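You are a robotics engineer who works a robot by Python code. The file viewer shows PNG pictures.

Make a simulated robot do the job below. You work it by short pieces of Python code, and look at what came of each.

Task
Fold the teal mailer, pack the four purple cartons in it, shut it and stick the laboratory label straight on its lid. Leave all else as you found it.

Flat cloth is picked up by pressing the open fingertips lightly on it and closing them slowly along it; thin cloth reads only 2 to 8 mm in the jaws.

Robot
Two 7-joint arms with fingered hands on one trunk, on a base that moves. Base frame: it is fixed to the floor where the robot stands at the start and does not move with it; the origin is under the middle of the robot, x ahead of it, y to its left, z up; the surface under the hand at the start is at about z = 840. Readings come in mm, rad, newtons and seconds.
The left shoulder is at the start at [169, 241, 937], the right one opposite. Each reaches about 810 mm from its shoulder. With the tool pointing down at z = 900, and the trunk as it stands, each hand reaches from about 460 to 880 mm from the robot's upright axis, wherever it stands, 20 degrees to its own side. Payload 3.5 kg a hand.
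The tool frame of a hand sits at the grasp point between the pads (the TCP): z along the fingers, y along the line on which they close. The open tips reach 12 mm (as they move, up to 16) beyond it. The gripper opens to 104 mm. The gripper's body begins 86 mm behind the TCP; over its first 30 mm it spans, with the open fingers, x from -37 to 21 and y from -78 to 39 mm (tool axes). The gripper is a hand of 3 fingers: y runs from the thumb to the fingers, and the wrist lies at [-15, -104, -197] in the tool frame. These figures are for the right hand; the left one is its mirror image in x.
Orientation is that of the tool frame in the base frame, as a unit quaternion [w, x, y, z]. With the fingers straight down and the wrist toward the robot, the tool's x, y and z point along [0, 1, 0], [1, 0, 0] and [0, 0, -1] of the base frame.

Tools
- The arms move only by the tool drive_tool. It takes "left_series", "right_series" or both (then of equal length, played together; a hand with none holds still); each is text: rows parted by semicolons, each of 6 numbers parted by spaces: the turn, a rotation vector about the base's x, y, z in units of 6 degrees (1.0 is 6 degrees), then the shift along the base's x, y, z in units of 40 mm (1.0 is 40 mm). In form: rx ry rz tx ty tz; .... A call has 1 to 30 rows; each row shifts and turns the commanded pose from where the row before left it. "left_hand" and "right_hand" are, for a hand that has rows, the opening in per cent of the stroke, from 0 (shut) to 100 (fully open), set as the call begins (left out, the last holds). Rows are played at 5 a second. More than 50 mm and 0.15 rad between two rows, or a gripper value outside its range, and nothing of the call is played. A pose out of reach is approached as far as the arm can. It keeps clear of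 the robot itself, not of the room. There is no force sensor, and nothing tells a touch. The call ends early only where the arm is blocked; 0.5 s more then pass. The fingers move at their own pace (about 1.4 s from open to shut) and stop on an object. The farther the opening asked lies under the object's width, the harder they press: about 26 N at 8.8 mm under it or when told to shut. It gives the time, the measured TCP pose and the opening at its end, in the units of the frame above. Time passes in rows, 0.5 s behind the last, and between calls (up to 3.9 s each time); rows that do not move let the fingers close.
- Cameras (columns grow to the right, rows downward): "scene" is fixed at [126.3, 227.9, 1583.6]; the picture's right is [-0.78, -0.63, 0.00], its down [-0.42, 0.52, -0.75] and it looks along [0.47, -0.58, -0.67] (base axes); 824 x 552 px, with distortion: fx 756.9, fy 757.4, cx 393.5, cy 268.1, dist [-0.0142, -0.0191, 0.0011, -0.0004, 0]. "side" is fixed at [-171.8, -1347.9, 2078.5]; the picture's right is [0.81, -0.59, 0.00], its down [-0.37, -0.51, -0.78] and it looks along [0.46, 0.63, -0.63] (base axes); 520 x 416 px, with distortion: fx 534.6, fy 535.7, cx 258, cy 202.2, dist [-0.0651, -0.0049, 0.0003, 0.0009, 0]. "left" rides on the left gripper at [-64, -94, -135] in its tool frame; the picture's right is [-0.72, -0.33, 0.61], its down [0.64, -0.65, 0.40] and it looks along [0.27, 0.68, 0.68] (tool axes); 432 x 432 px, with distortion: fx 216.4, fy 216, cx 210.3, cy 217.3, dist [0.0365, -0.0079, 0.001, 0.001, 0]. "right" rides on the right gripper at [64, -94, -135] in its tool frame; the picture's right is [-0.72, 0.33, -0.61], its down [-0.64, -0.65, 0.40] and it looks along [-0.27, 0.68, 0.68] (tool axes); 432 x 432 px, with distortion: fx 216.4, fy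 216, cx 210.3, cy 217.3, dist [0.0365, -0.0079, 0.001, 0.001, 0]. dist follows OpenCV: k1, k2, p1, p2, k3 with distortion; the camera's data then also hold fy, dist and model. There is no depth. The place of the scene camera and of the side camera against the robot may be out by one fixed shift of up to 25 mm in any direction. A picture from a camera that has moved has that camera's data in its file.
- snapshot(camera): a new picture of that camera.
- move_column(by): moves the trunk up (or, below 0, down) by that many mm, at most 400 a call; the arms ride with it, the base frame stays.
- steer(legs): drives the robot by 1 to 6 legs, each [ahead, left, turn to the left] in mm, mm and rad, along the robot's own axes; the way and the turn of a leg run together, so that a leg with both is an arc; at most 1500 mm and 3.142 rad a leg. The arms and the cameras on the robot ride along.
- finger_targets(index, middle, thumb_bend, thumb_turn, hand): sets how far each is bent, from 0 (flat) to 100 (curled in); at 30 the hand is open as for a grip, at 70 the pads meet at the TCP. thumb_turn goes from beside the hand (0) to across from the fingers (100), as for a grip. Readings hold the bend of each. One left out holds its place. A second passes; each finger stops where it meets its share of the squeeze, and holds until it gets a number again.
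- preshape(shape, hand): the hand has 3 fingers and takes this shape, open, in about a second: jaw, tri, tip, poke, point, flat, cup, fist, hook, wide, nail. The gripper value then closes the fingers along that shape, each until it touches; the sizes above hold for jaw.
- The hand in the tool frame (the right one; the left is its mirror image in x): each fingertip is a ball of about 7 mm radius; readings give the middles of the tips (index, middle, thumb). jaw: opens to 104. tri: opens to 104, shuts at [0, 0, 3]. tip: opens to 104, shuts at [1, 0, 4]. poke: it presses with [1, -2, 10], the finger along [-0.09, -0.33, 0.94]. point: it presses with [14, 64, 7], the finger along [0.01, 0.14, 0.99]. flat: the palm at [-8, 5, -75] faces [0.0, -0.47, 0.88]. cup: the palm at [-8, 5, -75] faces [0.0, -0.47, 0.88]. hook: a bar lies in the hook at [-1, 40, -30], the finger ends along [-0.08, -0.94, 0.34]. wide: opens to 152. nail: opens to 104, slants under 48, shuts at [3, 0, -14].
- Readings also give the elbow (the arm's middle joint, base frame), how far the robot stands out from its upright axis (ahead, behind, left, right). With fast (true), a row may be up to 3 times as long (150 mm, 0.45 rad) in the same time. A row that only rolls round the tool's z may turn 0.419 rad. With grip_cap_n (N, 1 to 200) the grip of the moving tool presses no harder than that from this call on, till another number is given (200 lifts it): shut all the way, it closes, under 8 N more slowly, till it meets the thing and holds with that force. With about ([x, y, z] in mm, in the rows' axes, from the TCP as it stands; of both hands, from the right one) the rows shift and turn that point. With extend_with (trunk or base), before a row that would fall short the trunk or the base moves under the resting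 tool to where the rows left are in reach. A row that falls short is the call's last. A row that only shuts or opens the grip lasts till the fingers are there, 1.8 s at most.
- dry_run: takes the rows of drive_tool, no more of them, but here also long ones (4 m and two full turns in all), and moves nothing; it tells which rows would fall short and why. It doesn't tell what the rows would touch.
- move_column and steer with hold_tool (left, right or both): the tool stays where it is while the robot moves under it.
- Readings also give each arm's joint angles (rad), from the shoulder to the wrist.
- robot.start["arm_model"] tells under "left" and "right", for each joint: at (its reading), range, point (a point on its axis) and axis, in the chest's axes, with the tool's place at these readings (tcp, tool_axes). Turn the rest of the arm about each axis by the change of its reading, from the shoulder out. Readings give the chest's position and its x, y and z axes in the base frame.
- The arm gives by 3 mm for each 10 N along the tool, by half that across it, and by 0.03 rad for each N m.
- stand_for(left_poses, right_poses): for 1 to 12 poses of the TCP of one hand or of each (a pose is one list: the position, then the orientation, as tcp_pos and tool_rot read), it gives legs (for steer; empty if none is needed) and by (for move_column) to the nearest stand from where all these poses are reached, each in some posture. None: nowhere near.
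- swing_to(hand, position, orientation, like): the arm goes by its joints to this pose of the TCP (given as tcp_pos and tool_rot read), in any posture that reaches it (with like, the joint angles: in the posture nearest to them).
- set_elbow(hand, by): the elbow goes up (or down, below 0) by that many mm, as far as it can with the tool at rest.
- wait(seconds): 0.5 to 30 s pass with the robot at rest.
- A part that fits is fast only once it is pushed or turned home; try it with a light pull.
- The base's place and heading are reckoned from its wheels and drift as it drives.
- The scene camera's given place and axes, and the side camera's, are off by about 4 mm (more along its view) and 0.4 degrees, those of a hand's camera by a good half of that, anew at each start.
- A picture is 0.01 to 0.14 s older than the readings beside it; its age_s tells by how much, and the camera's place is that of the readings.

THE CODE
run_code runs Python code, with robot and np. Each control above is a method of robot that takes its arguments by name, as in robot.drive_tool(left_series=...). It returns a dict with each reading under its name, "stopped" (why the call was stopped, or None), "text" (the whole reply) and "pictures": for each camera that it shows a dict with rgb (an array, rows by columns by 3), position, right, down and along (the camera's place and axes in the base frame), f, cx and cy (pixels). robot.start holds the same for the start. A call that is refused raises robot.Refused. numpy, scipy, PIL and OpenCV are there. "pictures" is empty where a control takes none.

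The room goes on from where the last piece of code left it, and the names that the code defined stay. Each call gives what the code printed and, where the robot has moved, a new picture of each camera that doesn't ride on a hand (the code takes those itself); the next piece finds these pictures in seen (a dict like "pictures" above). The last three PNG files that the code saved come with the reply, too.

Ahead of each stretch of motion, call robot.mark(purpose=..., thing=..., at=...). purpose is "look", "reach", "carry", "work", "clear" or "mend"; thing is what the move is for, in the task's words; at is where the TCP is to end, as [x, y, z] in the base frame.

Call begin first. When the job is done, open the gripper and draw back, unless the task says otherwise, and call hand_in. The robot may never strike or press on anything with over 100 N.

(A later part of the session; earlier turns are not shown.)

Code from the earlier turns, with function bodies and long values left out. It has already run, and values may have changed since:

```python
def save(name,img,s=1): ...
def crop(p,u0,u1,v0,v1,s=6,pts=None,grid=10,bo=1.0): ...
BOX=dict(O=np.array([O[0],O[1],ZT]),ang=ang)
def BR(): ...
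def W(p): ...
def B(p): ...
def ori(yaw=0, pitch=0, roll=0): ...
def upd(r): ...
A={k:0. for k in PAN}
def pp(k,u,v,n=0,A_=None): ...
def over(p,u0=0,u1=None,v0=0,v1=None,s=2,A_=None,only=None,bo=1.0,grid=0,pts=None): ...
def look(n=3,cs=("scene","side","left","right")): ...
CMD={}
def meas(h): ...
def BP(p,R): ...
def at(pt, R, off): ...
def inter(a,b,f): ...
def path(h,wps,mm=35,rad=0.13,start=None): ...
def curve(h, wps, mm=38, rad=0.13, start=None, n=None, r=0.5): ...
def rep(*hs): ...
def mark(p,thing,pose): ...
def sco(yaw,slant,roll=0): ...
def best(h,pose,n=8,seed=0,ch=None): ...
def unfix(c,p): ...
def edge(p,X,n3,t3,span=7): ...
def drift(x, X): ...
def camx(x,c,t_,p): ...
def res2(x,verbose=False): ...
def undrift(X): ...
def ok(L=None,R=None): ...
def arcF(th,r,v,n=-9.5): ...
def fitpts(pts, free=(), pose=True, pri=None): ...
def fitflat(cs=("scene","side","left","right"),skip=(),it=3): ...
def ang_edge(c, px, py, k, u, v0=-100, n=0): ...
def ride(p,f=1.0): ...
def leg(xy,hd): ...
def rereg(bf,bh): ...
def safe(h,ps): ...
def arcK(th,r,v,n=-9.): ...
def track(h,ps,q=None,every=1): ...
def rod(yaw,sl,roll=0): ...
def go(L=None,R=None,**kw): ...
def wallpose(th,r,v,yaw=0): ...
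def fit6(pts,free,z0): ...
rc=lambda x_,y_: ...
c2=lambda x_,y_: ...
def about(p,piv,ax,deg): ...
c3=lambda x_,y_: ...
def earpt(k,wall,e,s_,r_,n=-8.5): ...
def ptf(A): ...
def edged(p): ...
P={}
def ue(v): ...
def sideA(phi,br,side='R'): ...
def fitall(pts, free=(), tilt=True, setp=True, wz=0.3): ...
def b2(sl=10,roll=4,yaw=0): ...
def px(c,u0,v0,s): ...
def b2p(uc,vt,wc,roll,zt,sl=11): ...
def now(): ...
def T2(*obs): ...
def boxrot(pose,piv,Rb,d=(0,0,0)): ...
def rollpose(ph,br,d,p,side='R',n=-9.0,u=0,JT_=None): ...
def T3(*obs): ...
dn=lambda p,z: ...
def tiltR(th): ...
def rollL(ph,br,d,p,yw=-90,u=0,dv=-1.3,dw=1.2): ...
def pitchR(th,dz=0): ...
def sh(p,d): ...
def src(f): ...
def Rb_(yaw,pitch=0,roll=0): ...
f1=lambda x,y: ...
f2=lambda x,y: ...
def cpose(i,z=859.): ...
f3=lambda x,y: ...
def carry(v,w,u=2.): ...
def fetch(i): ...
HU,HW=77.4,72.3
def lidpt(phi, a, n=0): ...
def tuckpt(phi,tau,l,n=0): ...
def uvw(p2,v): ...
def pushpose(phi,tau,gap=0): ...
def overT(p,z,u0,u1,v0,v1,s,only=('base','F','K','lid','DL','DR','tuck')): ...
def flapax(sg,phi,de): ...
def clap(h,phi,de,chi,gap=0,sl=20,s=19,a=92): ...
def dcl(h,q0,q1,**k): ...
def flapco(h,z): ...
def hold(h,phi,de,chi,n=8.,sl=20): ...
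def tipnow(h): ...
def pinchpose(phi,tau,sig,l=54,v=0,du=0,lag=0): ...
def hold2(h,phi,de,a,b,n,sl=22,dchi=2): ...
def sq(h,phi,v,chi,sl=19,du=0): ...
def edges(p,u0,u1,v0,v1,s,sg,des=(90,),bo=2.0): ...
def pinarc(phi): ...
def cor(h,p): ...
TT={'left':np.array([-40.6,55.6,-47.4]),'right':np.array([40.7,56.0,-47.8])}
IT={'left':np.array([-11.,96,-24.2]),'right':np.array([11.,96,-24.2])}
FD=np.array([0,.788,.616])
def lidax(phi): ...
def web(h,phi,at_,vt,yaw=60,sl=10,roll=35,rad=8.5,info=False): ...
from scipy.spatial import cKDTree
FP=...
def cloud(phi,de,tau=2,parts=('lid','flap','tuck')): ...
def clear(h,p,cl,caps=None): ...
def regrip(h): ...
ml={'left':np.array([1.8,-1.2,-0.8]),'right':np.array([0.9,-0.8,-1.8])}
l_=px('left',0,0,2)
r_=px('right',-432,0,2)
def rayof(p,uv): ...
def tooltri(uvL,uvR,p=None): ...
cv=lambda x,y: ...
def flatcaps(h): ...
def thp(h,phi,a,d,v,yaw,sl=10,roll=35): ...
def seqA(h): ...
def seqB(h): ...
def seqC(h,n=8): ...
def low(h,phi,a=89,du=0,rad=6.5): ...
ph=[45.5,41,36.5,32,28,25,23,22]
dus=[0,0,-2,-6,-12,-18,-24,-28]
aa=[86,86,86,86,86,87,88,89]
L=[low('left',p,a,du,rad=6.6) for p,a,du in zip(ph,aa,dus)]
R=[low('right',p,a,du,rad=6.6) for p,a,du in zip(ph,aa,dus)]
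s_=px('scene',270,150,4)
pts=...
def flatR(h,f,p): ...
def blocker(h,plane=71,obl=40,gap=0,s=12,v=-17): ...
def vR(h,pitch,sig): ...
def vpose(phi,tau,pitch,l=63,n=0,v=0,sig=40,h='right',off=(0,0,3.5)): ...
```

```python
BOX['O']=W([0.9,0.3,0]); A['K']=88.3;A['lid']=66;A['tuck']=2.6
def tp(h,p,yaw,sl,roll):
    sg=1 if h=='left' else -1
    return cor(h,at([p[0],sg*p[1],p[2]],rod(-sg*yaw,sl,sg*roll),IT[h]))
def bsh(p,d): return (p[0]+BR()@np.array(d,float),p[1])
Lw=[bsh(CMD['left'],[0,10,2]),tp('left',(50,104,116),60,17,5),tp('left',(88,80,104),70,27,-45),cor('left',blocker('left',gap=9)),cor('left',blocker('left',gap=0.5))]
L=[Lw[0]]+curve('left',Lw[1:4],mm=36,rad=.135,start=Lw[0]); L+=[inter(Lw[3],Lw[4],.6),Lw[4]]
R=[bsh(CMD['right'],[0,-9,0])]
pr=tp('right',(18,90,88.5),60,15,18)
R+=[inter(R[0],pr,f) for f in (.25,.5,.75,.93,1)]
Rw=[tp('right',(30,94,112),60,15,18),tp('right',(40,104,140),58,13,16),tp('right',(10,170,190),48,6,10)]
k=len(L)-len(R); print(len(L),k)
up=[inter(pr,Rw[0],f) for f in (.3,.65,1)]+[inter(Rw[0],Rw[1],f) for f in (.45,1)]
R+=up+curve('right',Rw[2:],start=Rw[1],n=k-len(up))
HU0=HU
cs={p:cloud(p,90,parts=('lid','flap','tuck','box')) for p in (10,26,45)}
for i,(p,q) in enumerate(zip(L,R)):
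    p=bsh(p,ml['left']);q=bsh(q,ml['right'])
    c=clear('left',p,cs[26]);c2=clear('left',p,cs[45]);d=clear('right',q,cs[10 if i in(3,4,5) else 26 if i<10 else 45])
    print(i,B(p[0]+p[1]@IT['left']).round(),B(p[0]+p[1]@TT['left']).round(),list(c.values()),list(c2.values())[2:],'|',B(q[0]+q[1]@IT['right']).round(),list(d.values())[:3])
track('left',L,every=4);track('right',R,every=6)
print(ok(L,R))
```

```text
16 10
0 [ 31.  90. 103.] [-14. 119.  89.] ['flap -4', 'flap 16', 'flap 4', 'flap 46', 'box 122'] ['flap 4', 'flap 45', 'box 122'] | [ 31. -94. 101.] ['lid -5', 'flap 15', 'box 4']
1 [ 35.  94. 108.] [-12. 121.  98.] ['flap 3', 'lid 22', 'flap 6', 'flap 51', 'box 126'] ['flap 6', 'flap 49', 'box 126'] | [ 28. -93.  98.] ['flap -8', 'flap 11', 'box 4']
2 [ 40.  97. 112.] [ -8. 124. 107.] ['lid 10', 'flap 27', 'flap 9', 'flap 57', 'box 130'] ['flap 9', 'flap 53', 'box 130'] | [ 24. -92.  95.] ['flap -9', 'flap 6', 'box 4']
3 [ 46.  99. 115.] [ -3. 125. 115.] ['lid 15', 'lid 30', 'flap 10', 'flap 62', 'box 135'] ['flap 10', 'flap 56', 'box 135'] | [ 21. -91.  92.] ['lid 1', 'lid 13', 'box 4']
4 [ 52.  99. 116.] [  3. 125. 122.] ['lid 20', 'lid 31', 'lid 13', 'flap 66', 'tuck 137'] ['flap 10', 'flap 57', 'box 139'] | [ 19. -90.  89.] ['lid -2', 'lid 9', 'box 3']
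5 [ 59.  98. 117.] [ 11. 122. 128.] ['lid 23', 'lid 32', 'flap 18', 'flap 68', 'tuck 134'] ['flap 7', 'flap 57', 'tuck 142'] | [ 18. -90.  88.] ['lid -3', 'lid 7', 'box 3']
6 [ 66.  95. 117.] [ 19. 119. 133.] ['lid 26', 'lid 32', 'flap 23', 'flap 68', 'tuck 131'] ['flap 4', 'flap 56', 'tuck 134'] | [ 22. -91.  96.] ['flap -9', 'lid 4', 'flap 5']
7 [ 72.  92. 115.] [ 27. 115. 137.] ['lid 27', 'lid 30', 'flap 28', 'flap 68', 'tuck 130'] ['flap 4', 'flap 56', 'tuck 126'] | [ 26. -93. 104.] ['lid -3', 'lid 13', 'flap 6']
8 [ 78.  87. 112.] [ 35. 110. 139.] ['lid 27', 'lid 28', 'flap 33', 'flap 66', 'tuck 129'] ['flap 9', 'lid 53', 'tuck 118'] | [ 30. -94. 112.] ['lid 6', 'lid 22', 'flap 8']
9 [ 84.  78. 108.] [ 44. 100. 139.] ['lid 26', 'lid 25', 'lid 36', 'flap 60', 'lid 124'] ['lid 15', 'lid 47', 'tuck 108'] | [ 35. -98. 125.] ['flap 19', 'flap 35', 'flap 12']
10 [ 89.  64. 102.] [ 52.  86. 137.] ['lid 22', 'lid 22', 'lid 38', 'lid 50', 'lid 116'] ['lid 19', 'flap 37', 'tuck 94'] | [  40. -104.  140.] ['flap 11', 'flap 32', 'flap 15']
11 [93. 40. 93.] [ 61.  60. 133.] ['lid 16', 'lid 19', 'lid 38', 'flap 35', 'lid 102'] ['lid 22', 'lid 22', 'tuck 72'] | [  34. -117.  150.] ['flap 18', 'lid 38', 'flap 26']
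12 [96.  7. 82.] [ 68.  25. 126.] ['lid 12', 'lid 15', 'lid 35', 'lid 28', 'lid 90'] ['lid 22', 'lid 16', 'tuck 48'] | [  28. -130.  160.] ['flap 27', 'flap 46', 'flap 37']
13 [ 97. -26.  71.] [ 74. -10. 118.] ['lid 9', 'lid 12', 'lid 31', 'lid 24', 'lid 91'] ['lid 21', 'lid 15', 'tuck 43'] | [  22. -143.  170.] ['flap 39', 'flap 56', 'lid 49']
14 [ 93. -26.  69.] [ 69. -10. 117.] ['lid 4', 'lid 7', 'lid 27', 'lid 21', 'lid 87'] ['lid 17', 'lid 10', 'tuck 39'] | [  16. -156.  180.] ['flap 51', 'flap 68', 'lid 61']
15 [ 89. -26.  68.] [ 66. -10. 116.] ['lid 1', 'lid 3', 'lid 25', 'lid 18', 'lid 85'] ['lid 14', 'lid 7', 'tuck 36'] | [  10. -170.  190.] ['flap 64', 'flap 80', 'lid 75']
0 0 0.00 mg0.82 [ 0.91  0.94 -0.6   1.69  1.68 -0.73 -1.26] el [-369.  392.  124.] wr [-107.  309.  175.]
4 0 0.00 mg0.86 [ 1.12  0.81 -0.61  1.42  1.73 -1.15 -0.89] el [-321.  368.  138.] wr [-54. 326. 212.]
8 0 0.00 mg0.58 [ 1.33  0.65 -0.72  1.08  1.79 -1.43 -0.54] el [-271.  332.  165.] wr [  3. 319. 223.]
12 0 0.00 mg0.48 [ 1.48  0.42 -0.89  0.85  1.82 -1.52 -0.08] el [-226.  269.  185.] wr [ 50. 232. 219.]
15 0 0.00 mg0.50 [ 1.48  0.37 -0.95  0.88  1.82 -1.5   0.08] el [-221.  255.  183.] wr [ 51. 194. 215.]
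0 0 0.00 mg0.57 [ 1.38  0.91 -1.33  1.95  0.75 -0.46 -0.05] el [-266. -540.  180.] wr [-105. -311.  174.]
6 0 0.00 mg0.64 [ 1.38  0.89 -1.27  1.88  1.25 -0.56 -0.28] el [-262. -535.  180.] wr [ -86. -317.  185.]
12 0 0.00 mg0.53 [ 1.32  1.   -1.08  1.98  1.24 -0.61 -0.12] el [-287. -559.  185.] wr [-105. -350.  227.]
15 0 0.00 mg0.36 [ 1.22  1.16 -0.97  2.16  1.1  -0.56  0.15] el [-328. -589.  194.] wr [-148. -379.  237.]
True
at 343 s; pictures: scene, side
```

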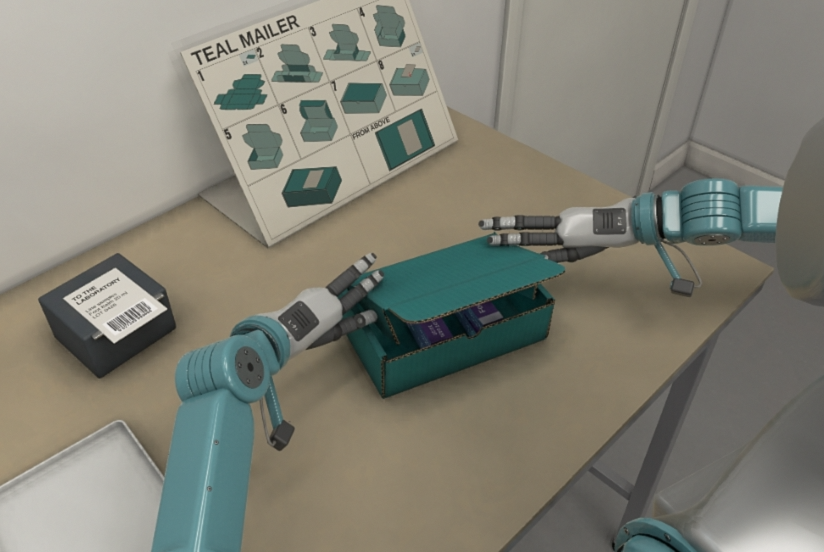

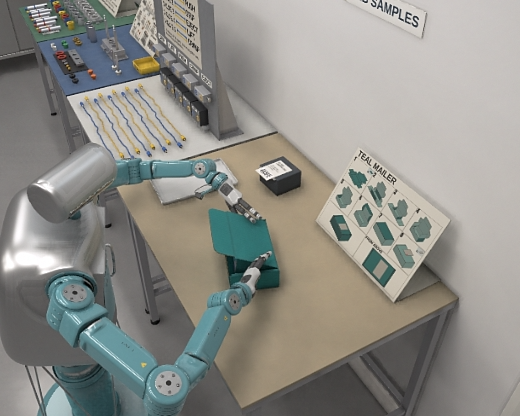

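```python
R=[bsh(CMD['right'],[0,-9,0])]
pr=tp('right',(17,91,88.5),60,16,13)
R+=[inter(R[0],pr,f) for f in (.25,.5,.75,.93,1)]
Rw=[tp('right',(30,95,112),60,16,13),tp('right',(40,105,140),58,13,12),tp('right',(10,170,190),48,6,8)]
up=[inter(pr,Rw[0],f) for f in (.25,.6,1)]+[inter(Rw[0],Rw[1],f) for f in (.4,1)]
R+=up+curve('right',Rw[2:],start=Rw[1],n=5)
mark('work','teal mailer lid',R[-1])
r=go(L,R)
look(1);look(3)
A['K']=86.5;A['lid']=93.5-38;A['DL']=A['DR']=87
save('s.png',over(P['scene'],270,640,150,430,s=4))
save('l.png',np.hstack([over(P['left'],s=2),over(P['right'],s=2)]))
```

```text
t 347.2 ["left joints allow a turn about the tool's z of: [0.349, -1.396]", "right joints allow a turn about the tool's z of: [2.443, 0.0]"]
left tcp(box) [ 4.17  28.214 72.7  ] err [ 0.499 -0.385  0.152] rot [ 0.141 -0.016 -0.13 ] open 0.0 flat bend [0.0, 0.0, 32.0, 0.0] 
   tips(box) [[87.9, -25.7, 70.7], [98.2, -19.7, 47.7], [65.0, -10.1, 115.7]] tips(tool) [[-12.2, 95.6, -25.1], [10.8, 106.1, -19.8], [-40.5, 56.5, -46.7]] 
   q [1.484, 0.374, -0.962, 0.876, 1.829, -1.496, 0.079] elbow [-219.231  256.151  187.   ]
right tcp(box) [ -20.618 -234.163  123.4  ] err [-0.163  0.399  0.716] rot [-0.167  0.057 -0.188] open 0.1 flat bend [0.0, 0.0, 70.0, 0.0] 
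   tips(box) [[8.9, -168.8, 192.7], [32.8, -174.6, 195.9], [-42.0, -184.2, 186.9]] tips(tool) [[11.1, 96.0, -24.7], [-10.9, 105.7, -18.8], [39.7, 56.6, -46.9]] 
   q [1.497, 1.216, -1.304, 2.161, 1.059, -0.449, 0.298] elbow [-325.108 -590.861  227.9  ]
at 347 s; pictures: scene, side, s.png, l.png
```

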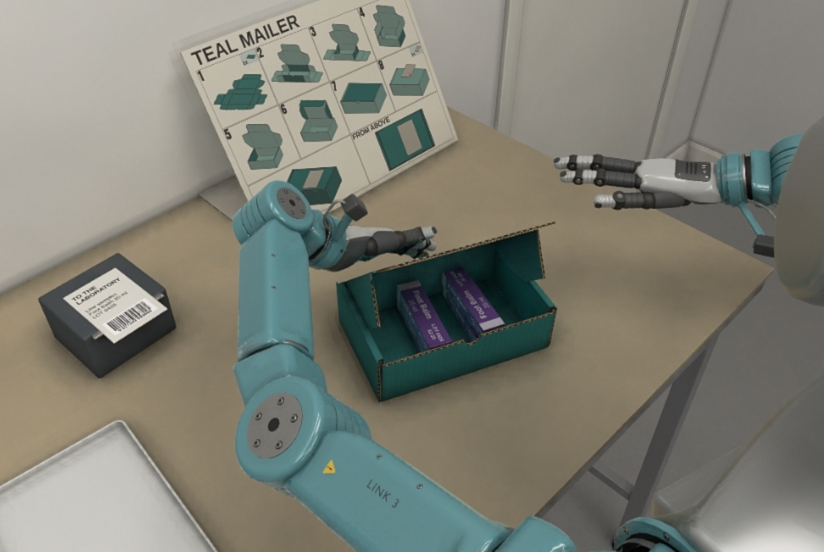

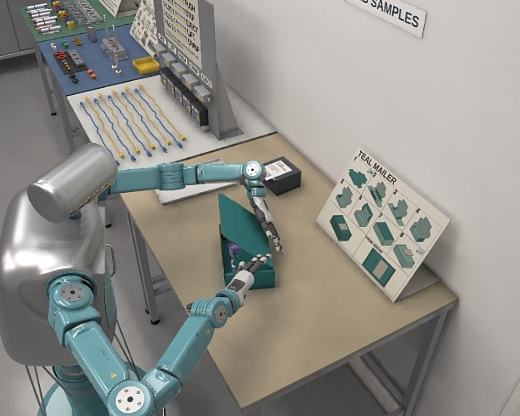

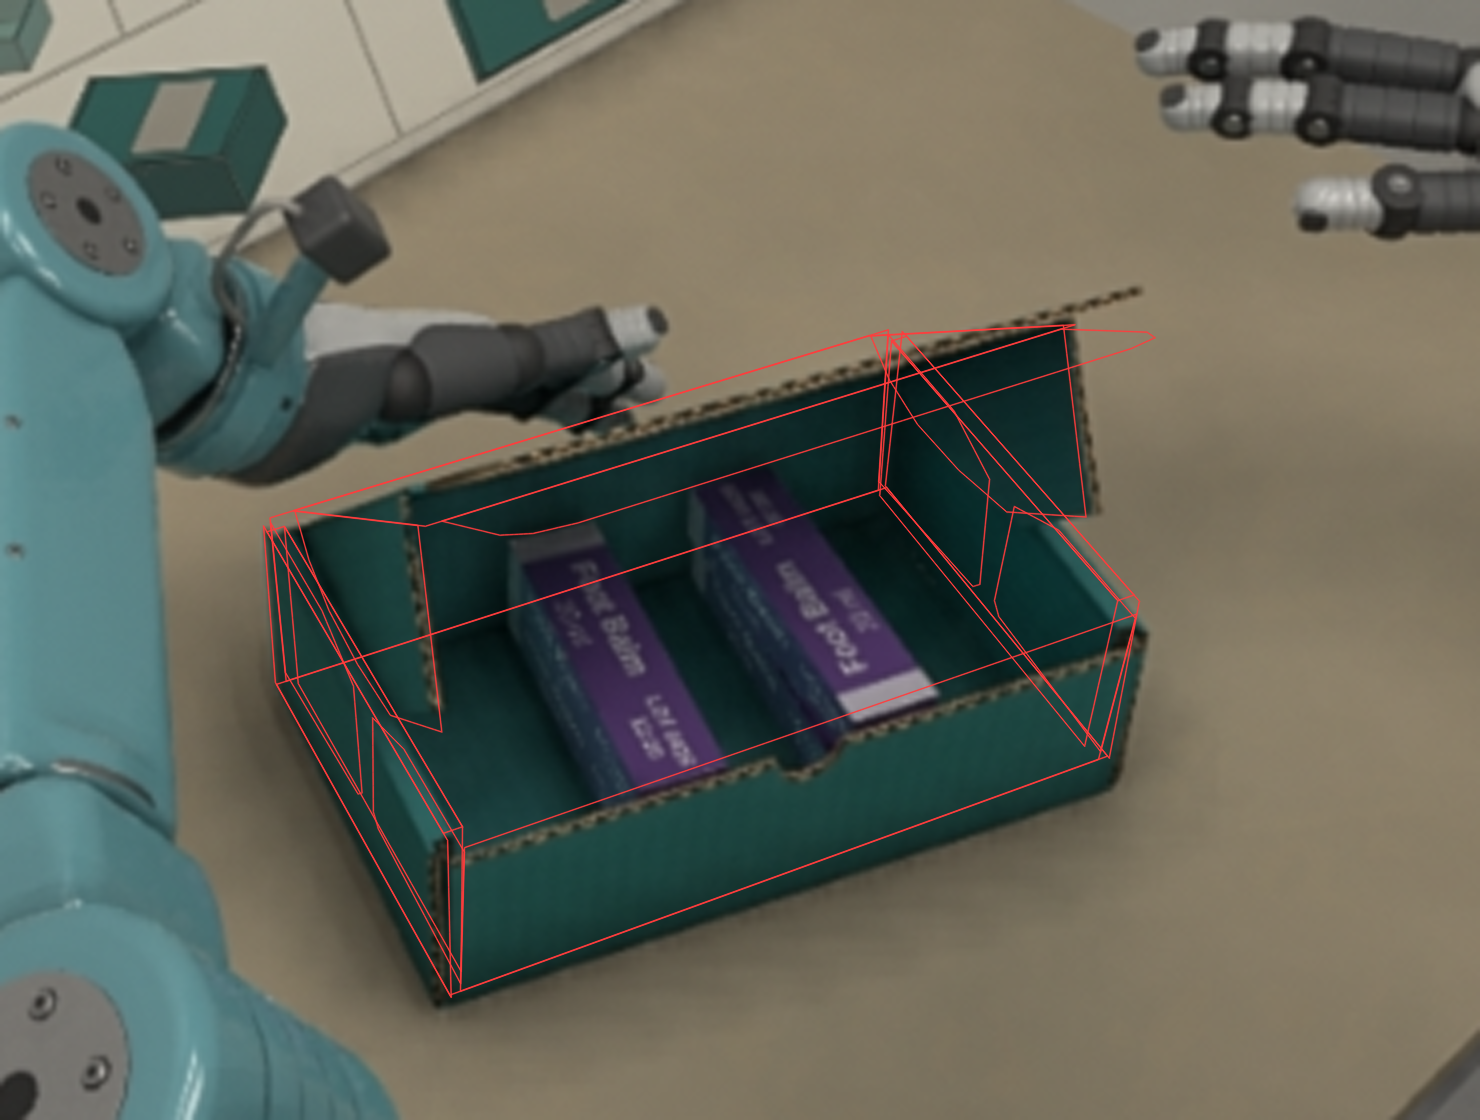

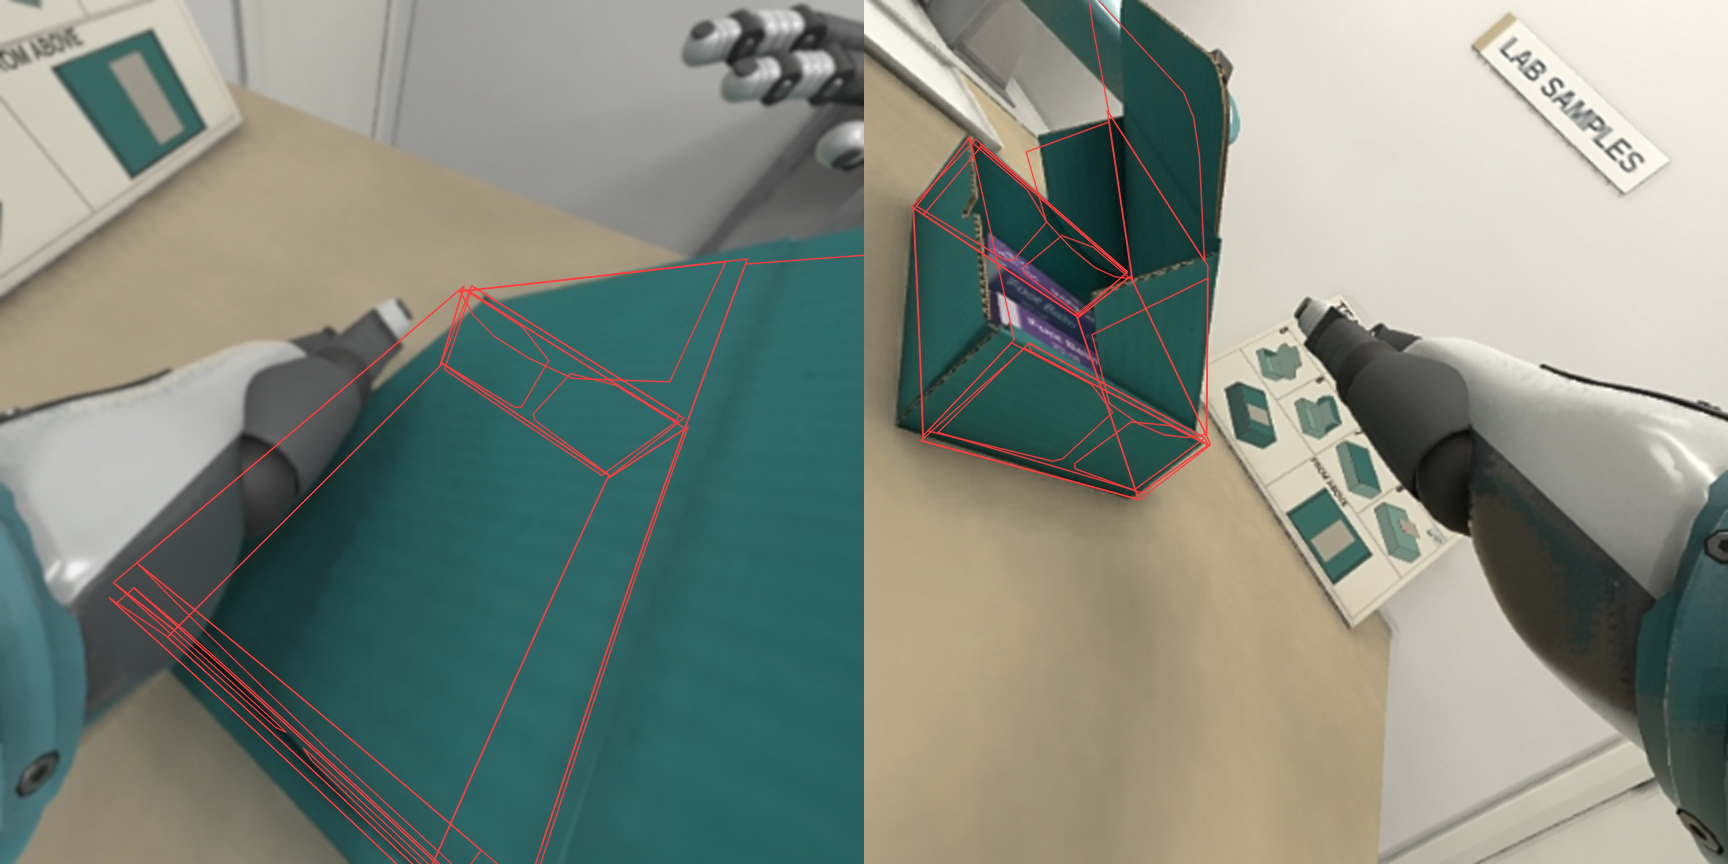

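```python
pts=[s_('base',-72,117.5,0,440,1007),s_('base',-72,-117.5,0,1114,789),s_('F',-143,114,0,449,864),s_('F',-143,-114,0,1144,647),
 s_('lid',284,106,0,408,488),s_('lid',284,-106,0,1076,319),s_('DR',256,-168,0,1096,512),s_('DL',256,168,0,436,708),s_('tuck',344,-96,0,1141,290),
 l_('lid',284,-106,0,790,240),l_('lid',143,-106,0,500,302),
 r_('lid',284,-106,0,1219,239),r_('base',72,-117.5,0,1133,495),r_('base',-72,-117.5,0,898,425),r_('DR',256,-168,0,1092,294),r_('DL',256,168,0,1040,134),r_('lid',284,106,0,1122,116),r_('F',-143,114,0,971,143),r_('base',-72,117.5,0,916,205)]
z=fitall(pts,free=('lid','tuck','K','DL','DR','F'),tilt=False)
print('phi',180-A['K']-A['lid'],'H',pp('K',143,0),pp('lid',143,0),pp('lid',284,0),pp('tuck',349,0),pp('F',-143,0))
save('s.png',over(P['scene'],320,580,200,420,s=6))
save('l.png',np.hstack([over(P['left'],s=2),over(P['right'],0,216,0,260,s=4)[:864]]))
rep('left','right')
```

```text
d [-4.8  1.3  0. ] yaw/pitch/roll [-3. -0. -0.] {'lid': 44.4, 'tuck': 1.2, 'K': 91.1, 'DL': 88.4, 'DR': 88.5, 'F': 85.1}
res [('scbase', [-1.8, -2.6]), ('scbase', [-0.5, -1.5]), ('scF', [-0.4, -2.8]), ('sclid', [1.2, -3.4]), ('sctuck', [1.5, -0.3]), ('lelid', [-9.8, 0.6]), ('ribase', [-2.3, 1.8]), ('riDR', [-1.8, -0.1]), ('riDL', [-1.9, 0.3]), ('rilid', [0.7, -5.7]), ('riF', [-1.2, -4.7])]
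{'O': array([ 498.868, -352.209,  840.   ]), 'ang': np.float64(-0.5239250180662745)}
phi 44.514185890863885 H [70.68   0.    72.488] [70.68   0.    72.488] [-29.864   0.    171.341] [-77.149   0.    215.941] [-78.082   0.     72.239]
left tcp(box) [ 7.558 27.36  72.7  ] err [ 0.518 -0.359  0.152] rot [ 0.142 -0.009 -0.13 ] open 0.0 flat bend [0.0, 0.0, 32.0, 0.0] 
   tips(box) [[94.0, -22.1, 70.7], [104.0, -15.6, 47.7], [70.2, -7.8, 115.7]] tips(tool) [[-12.2, 95.6, -25.1], [10.8, 106.1, -19.8], [-40.5, 56.5, -46.7]] 
   q [1.484, 0.374, -0.962, 0.876, 1.829, -1.496, 0.079] elbow [-227.345  243.424  187.   ]
right tcp(box) [  -3.612 -235.948  123.4  ] err [-0.184  0.39   0.716] rot [-0.17   0.049 -0.188] open 0.1 flat bend [0.0, 0.0, 70.0, 0.0] 
   tips(box) [[22.5, -169.1, 192.7], [46.6, -173.7, 195.9], [-27.5, -187.2, 186.9]] tips(tool) [[11.1, 96.0, -24.7], [-10.9, 105.7, -18.8], [39.7, 56.6, -46.9]] 
   q [1.497, 1.216, -1.304, 2.161, 1.059, -0.449, 0.298] elbow [-289.226 -607.933  227.9  ]
at 347 s; pictures: s.png, l.png
```

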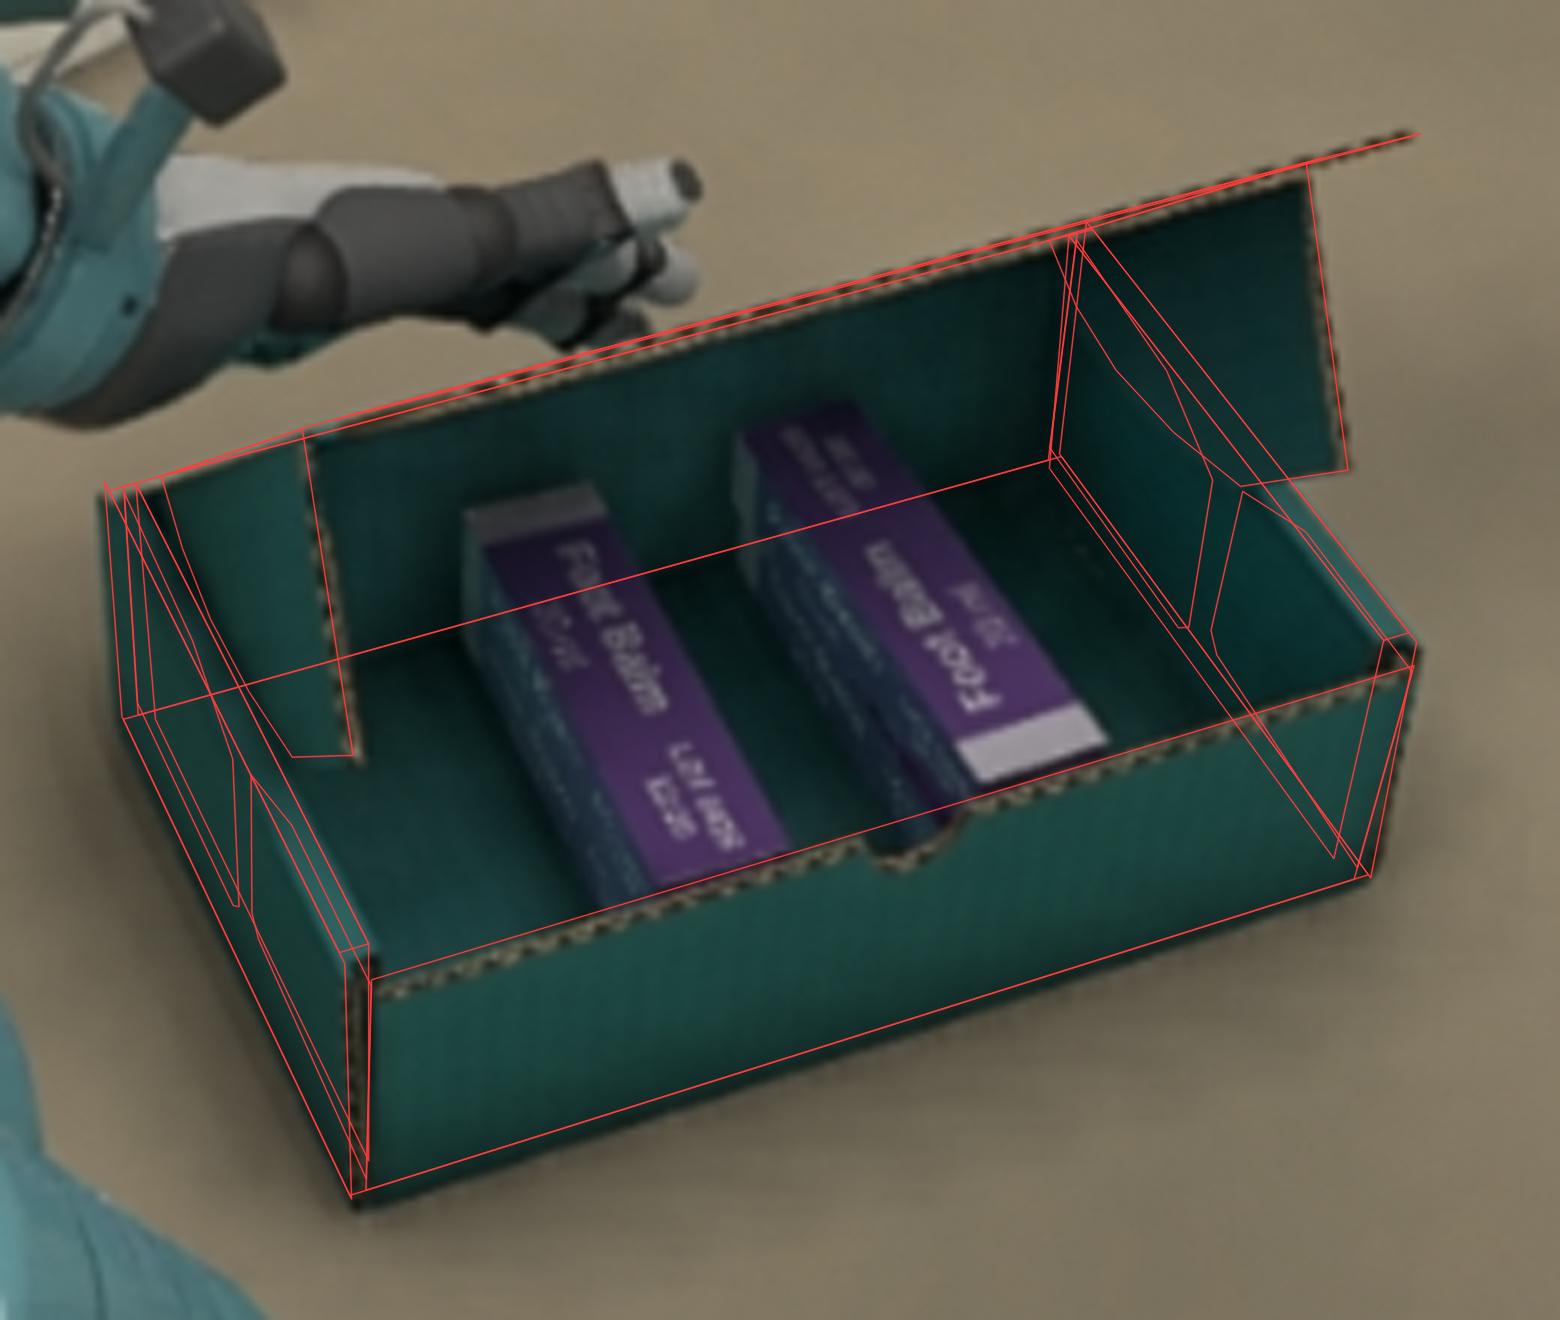

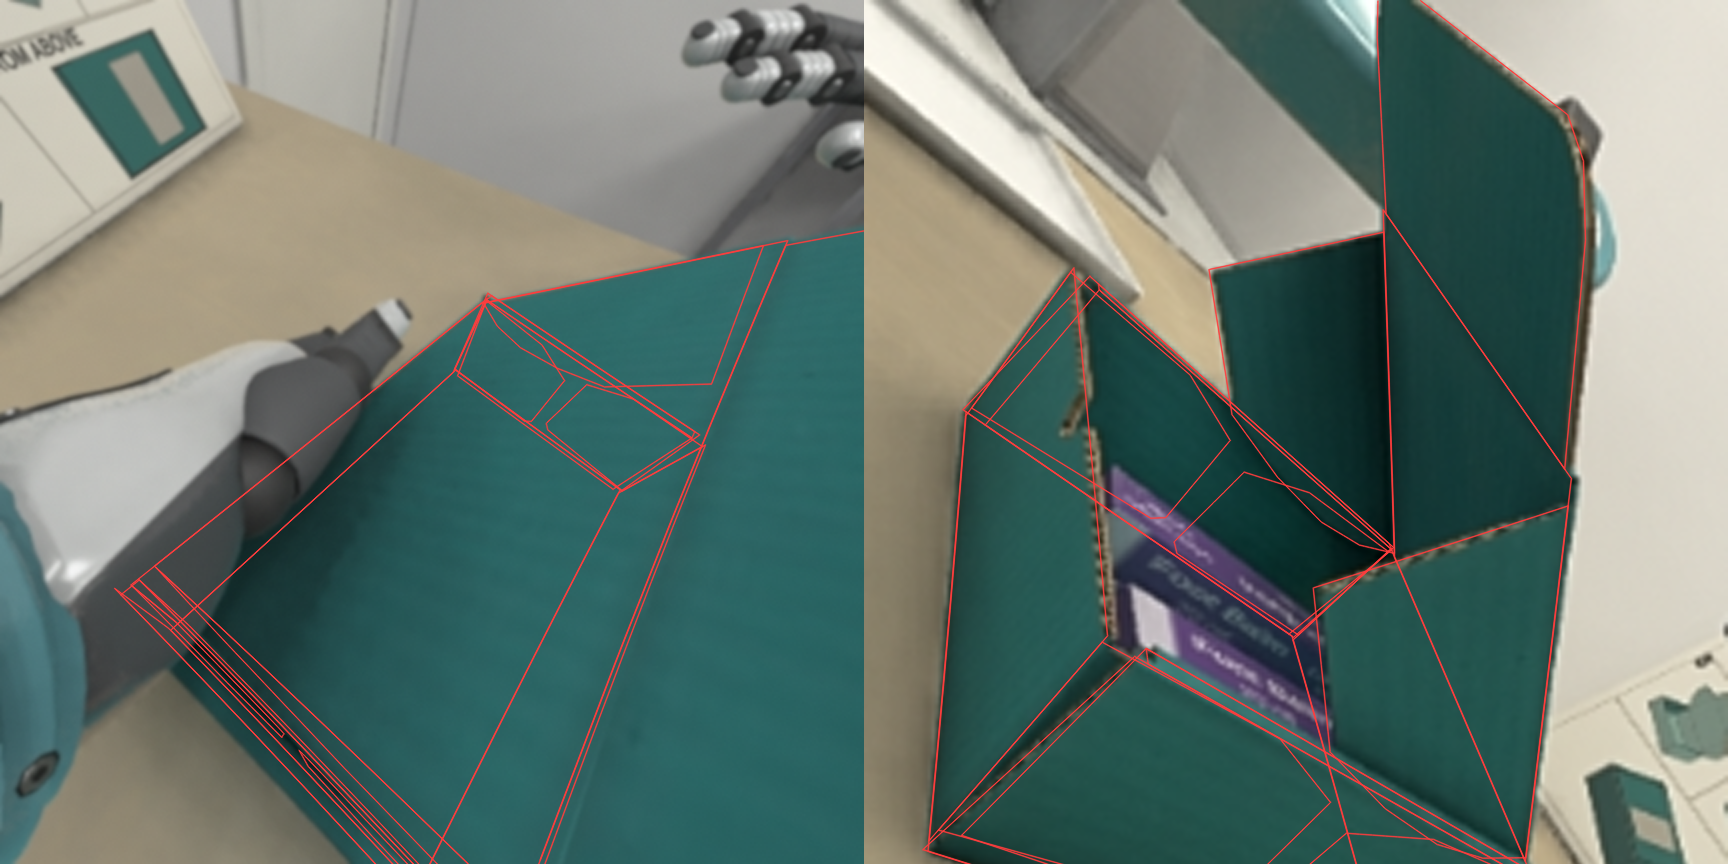

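```python
HU,HW=70.7,72.5
mark('reach','teal mailer tuck flap',vpose(44.5,1.2,42,l=85))
r=robot.preshape(shape='tip',hand='right'); upd(r); rep('right')
look(1,('scene','right'))
save('s.png',crop(P['scene'],540,824,100,330,s=4,grid=0))
save('r.png',P['right']['rgb'],2)
```

```text
right tcp(box) [  -3.562 -236.035  123.3  ] err [-0.134  0.304  0.616] rot [-0.17   0.049 -0.188] open 100.2 tip bend [29.0, 90.0, 32.0, 92.0] 
   tips(box) [[24.4, -193.5, 152.4], [-16.0, -258.6, 157.6], [-31.8, -267.3, 91.9]] tips(tool) [[0.4, 58.6, 1.7], [-9.0, -4.0, -41.7], [7.1, -51.9, 4.0]] 
   q [1.497, 1.215, -1.304, 2.159, 1.061, -0.449, 0.297] elbow [-289.226 -607.933  227.9  ]
at 348 s; pictures: scene, side, s.png, r.png
```

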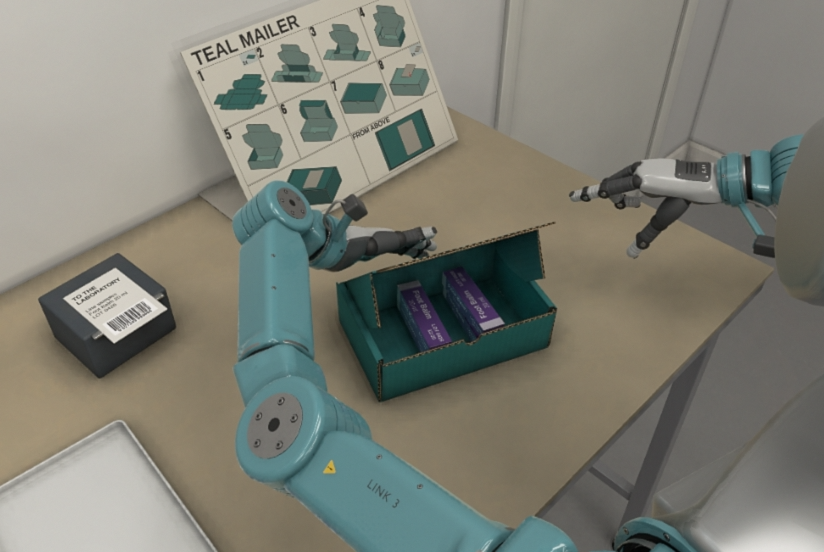

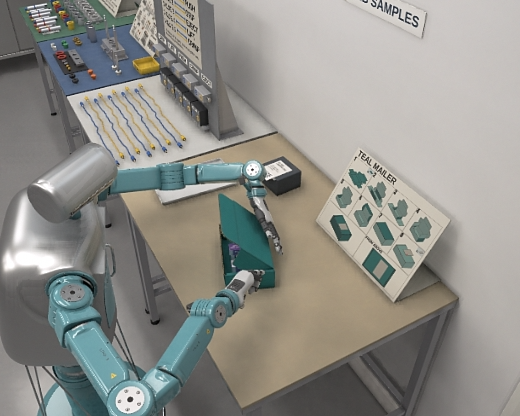

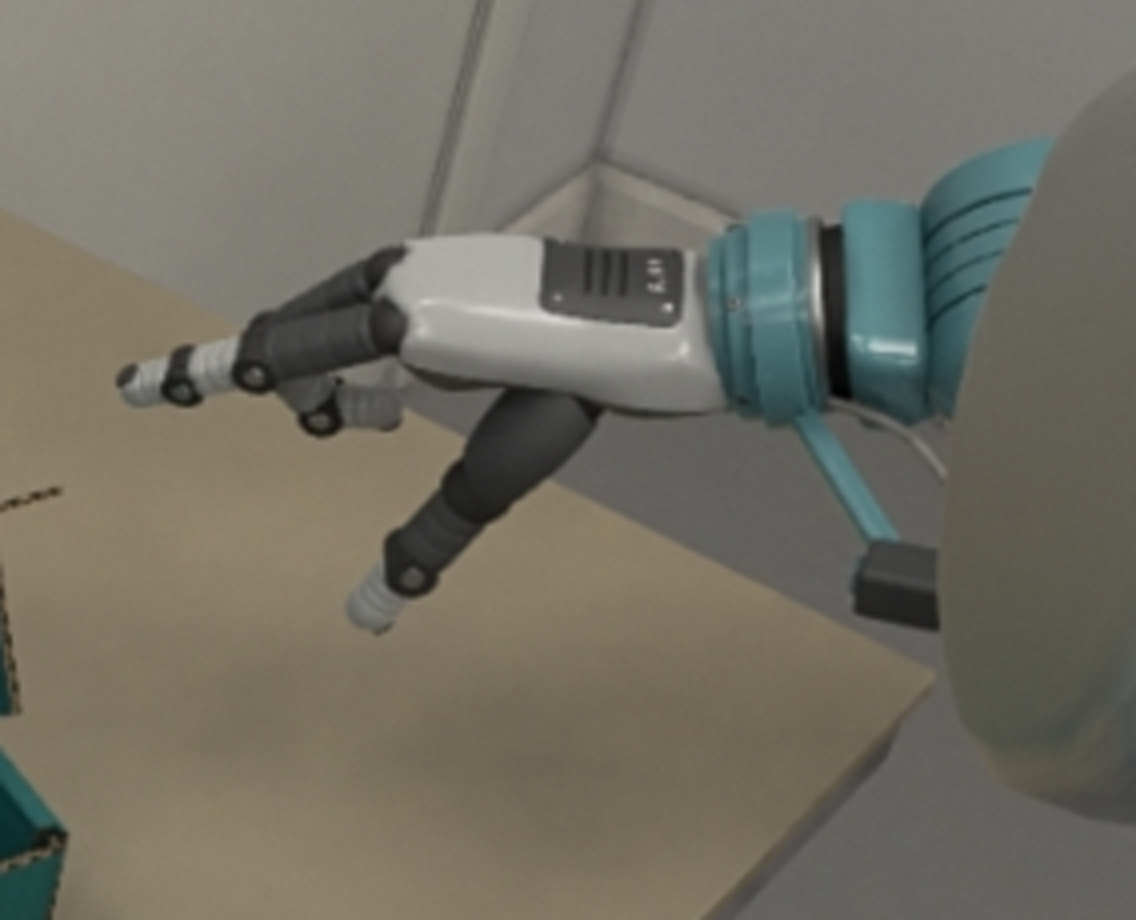

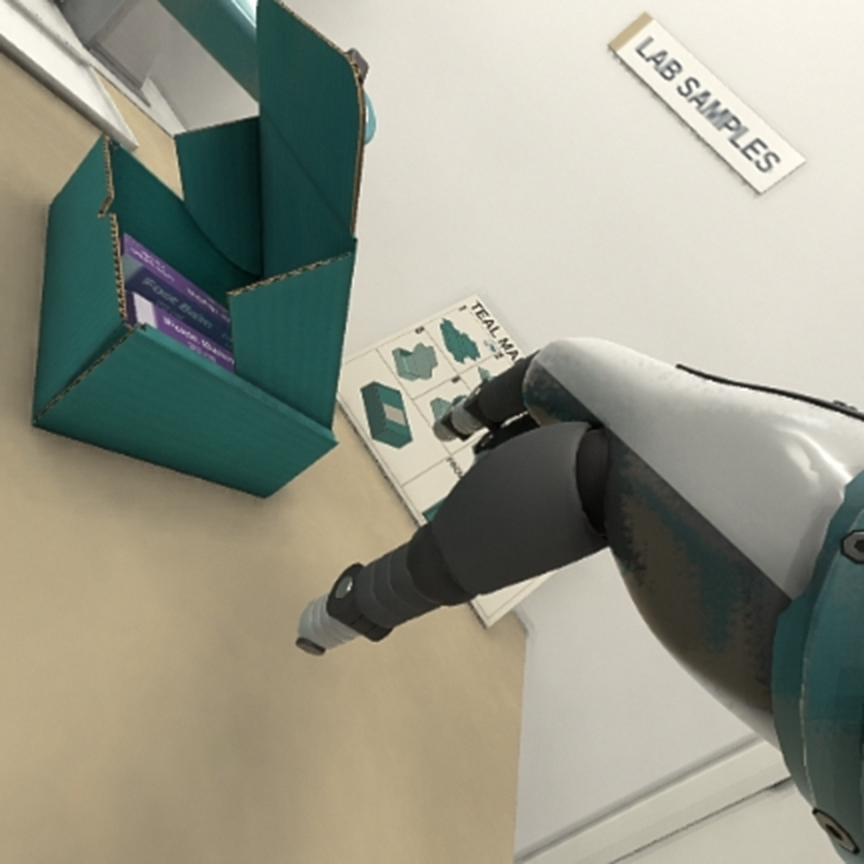

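```python
def tipcaps(h,g=20):
    sx=1 if h=='right' else -1; m=np.array([sx,1,1.])
    it=np.array([1,g/2+7.5,4.]);tt=np.array([1+g*.06,-g/2-7.5,4.]); pip=np.array([7,30+g*.2,-28.]); 
    c={'index':(it,pip,7.5,9.5),'index2':(pip,np.array([11,33,-73.]),9.5,10),'middle':(np.array([-10,10,-28.]),np.array([-12,40,-28.]),9,10),
       'thumb':(tt,np.array([5,-32-g*.1,-85.]),7.5,14),'palm':(np.array([0,20,-85.]),np.array([-15,-104,-197.]),22,42),'cam':(np.array([64,-94,-135.]),np.array([64,-94,-135.]),22,22)}
    return {k:(a*m,b*m,r0,r1) for k,(a,b,r0,r1) in c.items()}
def cloud(phi,de,tau=2,parts=('lid','flap','tuck')):
    H,ea,no=lidax(phi); o={}
    vv=np.arange(-106,106.1,2)
    o['lid']=np.array([H+a*ea+[0,v,0] for a in np.arange(0,142,2) for v in vv])
    o['flap']=np.vstack([H+[0,sg*106,0]+FP[:,:1]*ea+FP[:,1:]*(-no*np.sin(np.radians(de))+np.array([0,sg,0])*np.cos(np.radians(de))) for sg in (1,-1)])
    o['tuck']=np.array([uvw(tuckpt(phi,tau,l),v) for l in np.arange(1,66,2) for v in np.arange(-101,101.1,2)])
    g=[]
    for w in np.arange(0,76,2):
        for u in np.arange(-72,73,2):
            for v in (-120,-111,111,120): g.append((u,v,w))
        for v in np.arange(-114,115,2):
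            if w<73:
                g.append((72+(HU-72)*w/72,v,w))
                if np.hypot(v,w-73)>12: g.append((-72-6*w/72,v,w))
    o['box']=np.array(g,float)
    return {k:cKDTree(o[k]) for k in parts}
ml={'left':np.array([0.8,-0.4,0.]),'right':np.array([0.,0,0.3])}
pre=cor('right',vpose(44.5,1.2,43,l=84,off=(1,0,4)))
Rp=BR().T@pre[1]; R0_=BR().T@CMD['right'][1]
def mid(p,f): return BP(np.array(p,float),inter((np.zeros(3),R0_),(np.zeros(3),Rp),f)[1])
R=curve('right',[mid((-95,-215,185),.45),mid((-125,-90,240),.9),pre],mm=42,rad=.135)
bl=cor('left',blocker('left',gap=0.5))
n=len(R); L=[inter(CMD['left'],bl,min(1,(i+1)/5)) for i in range(n)]
cs=cloud(44.5,88,1.2,parts=('lid','flap','tuck','box'))
for i,p in enumerate(R): print(i,B(p[0]).round(),list(clear('right',p,cs,tipcaps('right',max(22,100-16*i))).values()))
print(list(clear('left',bl,cs).items()))
q=track('right',R,every=3)
IC=np.array([1,9,4.])
def ipose(phi,tau,l,pitch=43,ex=0,n=8.5,v=0):
    p=tuckpt(phi,tau,l,n); d=np.array([HU,HW])-p; p=p+ex*d/np.linalg.norm(d)
    return cor('right',at(uvw(p,v),vR('right',pitch,40),IC))
seq=[(44.5,1.2,62),(44,12,62),(43.3,25,62),(42.5,40,61),(41.5,55,60),(40.5,70,59),(39,85,58),(38,95,57),(37,103,57),(30,103,57),(25,103,57),(22,101,56)]
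for s in seq:
    p=ipose(*s); print(s,B(p[0]+p[1]@IC).round(),'edge',tuckpt(s[0],s[1],65).round(1),list(clear('right',p,cloud(s[0],88,s[1],parts=('lid','tuck','box')),tipcaps('right',1)).values()))
track('right',[ipose(*s) for s in seq],q=q,every=3)
print(ok(L,R), ok(None,R+[ipose(*s) for s in seq]))
```

```text
0 [ -37. -229.  145.] ['flap 78', 'lid 91', 'lid 108', 'box 133', 'tuck 128', 'tuck 206']
1 [ -68. -217.  168.] ['lid 79', 'tuck 91', 'tuck 108', 'box 124', 'tuck 127', 'tuck 211']
2 [ -93. -195.  190.] ['tuck 66', 'tuck 79', 'tuck 92', 'tuck 117', 'tuck 122', 'tuck 211']
3 [-108. -161.  209.] ['tuck 41', 'tuck 65', 'tuck 72', 'tuck 80', 'tuck 111', 'tuck 204']
4 [-115. -123.  224.] ['tuck 26', 'tuck 58', 'tuck 55', 'tuck 51', 'tuck 100', 'tuck 197']
5 [-117.  -83.  234.] ['tuck 30', 'tuck 60', 'tuck 46', 'tuck 42', 'tuck 89', 'tuck 191']
6 [-107.  -42.  235.] ['tuck 25', 'tuck 56', 'tuck 40', 'tuck 33', 'tuck 78', 'tuck 182']
7 [-93.  -3. 230.] ['tuck 17', 'tuck 47', 'tuck 27', 'tuck 18', 'tuck 65', 'tuck 167']
[('index', 'lid -0'), ('middle', 'lid 2'), ('thumb', 'lid 13'), ('palm', 'lid 7'), ('cam', 'tuck 36')]
0 0 0.00 mg0.19 [ 1.38  1.28 -1.17  2.33  0.8  -0.48  0.67] el [-310. -622.  223.] wr [-165. -384.  243.]
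3 86 0.19 mg0.00 [ 1.19  1.06 -0.93  2.51  0.27 -1.04  1.39] el [-273. -589.  177.] wr [-213. -326.  253.]
6 0 0.00 mg0.02 [ 1.23  0.34 -1.1   2.5  -0.14 -1.54  1.42] el [-186. -402.  111.] wr [-279. -183.  258.]
7 0 0.00 mg0.16 [ 1.2   0.21 -1.12  2.35 -0.24 -1.49  1.42] el [-189. -363.   98.] wr [-267. -142.  250.]
(44.5, 1.2, 62) [-69.  -0. 220.] edge [-77.2 215.9] ['tuck -2', 'tuck 28', 'tuck 6', 'tuck -0', 'tuck 44', 'tuck 149']
(44, 12, 62) [-79.  -0. 210.] edge [-85.9 204.9] ['tuck -2', 'tuck 29', 'tuck 8', 'tuck -1', 'tuck 45', 'tuck 150']
(43.3, 25, 62) [-88.  -0. 196.] edge [-93.6 189.6] ['tuck -2', 'tuck 31', 'tuck 10', 'tuck -1', 'tuck 47', 'tuck 152']
(42.5, 40, 61) [-94.  -0. 179.] edge [-98.2 170.6] ['tuck -1', 'tuck 32', 'tuck 12', 'tuck -0', 'tuck 49', 'tuck 153']
(41.5, 55, 60) [-95.  -0. 160.] edge [-98.1 150.8] ['tuck -1', 'tuck 33', 'tuck 13', 'tuck 0', 'tuck 51', 'tuck 155']
(40.5, 70, 59) [-92.  -0. 142.] edge [-93.1 132.1] ['tuck -1', 'tuck 31', 'tuck 15', 'tuck 2', 'tuck 53', 'tuck 157']
(39, 85, 58) [-85.  -0. 125.] edge [-84.  114.5] ['tuck -1', 'tuck 26', 'tuck 13', 'tuck 4', 'tuck 53', 'tuck 159']
(38, 95, 57) [-79.  -0. 116.] edge [-75.8 104.8] ['tuck -0', 'tuck 22', 'tuck 7', 'tuck 5', 'tuck 49', 'tuck 161']
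(37, 103, 57) [-73.  -0. 108.] edge [-68.3  98. ] ['tuck -0', 'tuck 17', 'tuck 2', 'tuck 7', 'tuck 45', 'box 160']
(30, 103, 57) [-76.  -0.  91.] edge [-70.4  80.8] ['tuck -0', 'tuck 14', 'tuck -2', 'box 8', 'tuck 41', 'box 158']
(25, 103, 57) [-77.  -0.  78.] edge [-70.6  68.5] ['tuck 0', 'tuck 11', 'tuck -5', 'box 4', 'tuck 37', 'box 156']
(22, 101, 56) [-79.  -0.  72.] edge [-72.4  61.5] ['tuck 0', 'tuck 10', 'tuck -6', 'box 5', 'tuck 36', 'box 157']
0 0 0.00 mg0.21 [ 1.14  0.23 -1.11  2.3  -0.26 -1.4   1.41] el [-199. -372.   85.] wr [-252. -142.  235.]
3 0 0.00 mg0.17 [ 0.93  0.21 -1.13  2.34 -0.44 -1.33  1.35] el [-241. -370.   36.] wr [-276. -142.  194.]
6 0 0.00 mg0.26 [ 0.75  0.25 -1.12  2.26 -0.58 -1.13  1.38] el [-283. -386.    5.] wr [-268. -142.  140.]
9 0 0.00 mg0.34 [ 0.65  0.26 -1.08  2.17 -0.65 -0.98  1.42] el [-308. -392.   -9.] wr [-259. -142.  106.]
11 0 0.00 mg0.37 [ 0.58  0.26 -1.07  2.14 -0.72 -0.92  1.44] el [-325. -394.  -17.] wr [-262. -142.   87.]
right hand would fall short: row 3, 4, 5, 6 (row 3: joint 4 at its end (1 is at the shoulder); short by 32.0 mm and 0.105 rad; another posture of the arm reaches the last pose; with extend_with the robot looks for a place from which the rows are in reach)
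right hand would fall short: row 3, 4, 5, 6 (row 3: joint 4 at its end (1 is at the shoulder); short by 32.0 mm and 0.105 rad; another posture of the arm reaches the last pose; with extend_with the robot looks for a place from which the rows are in reach)
False False
at 348 s; pictures: scene, side
```

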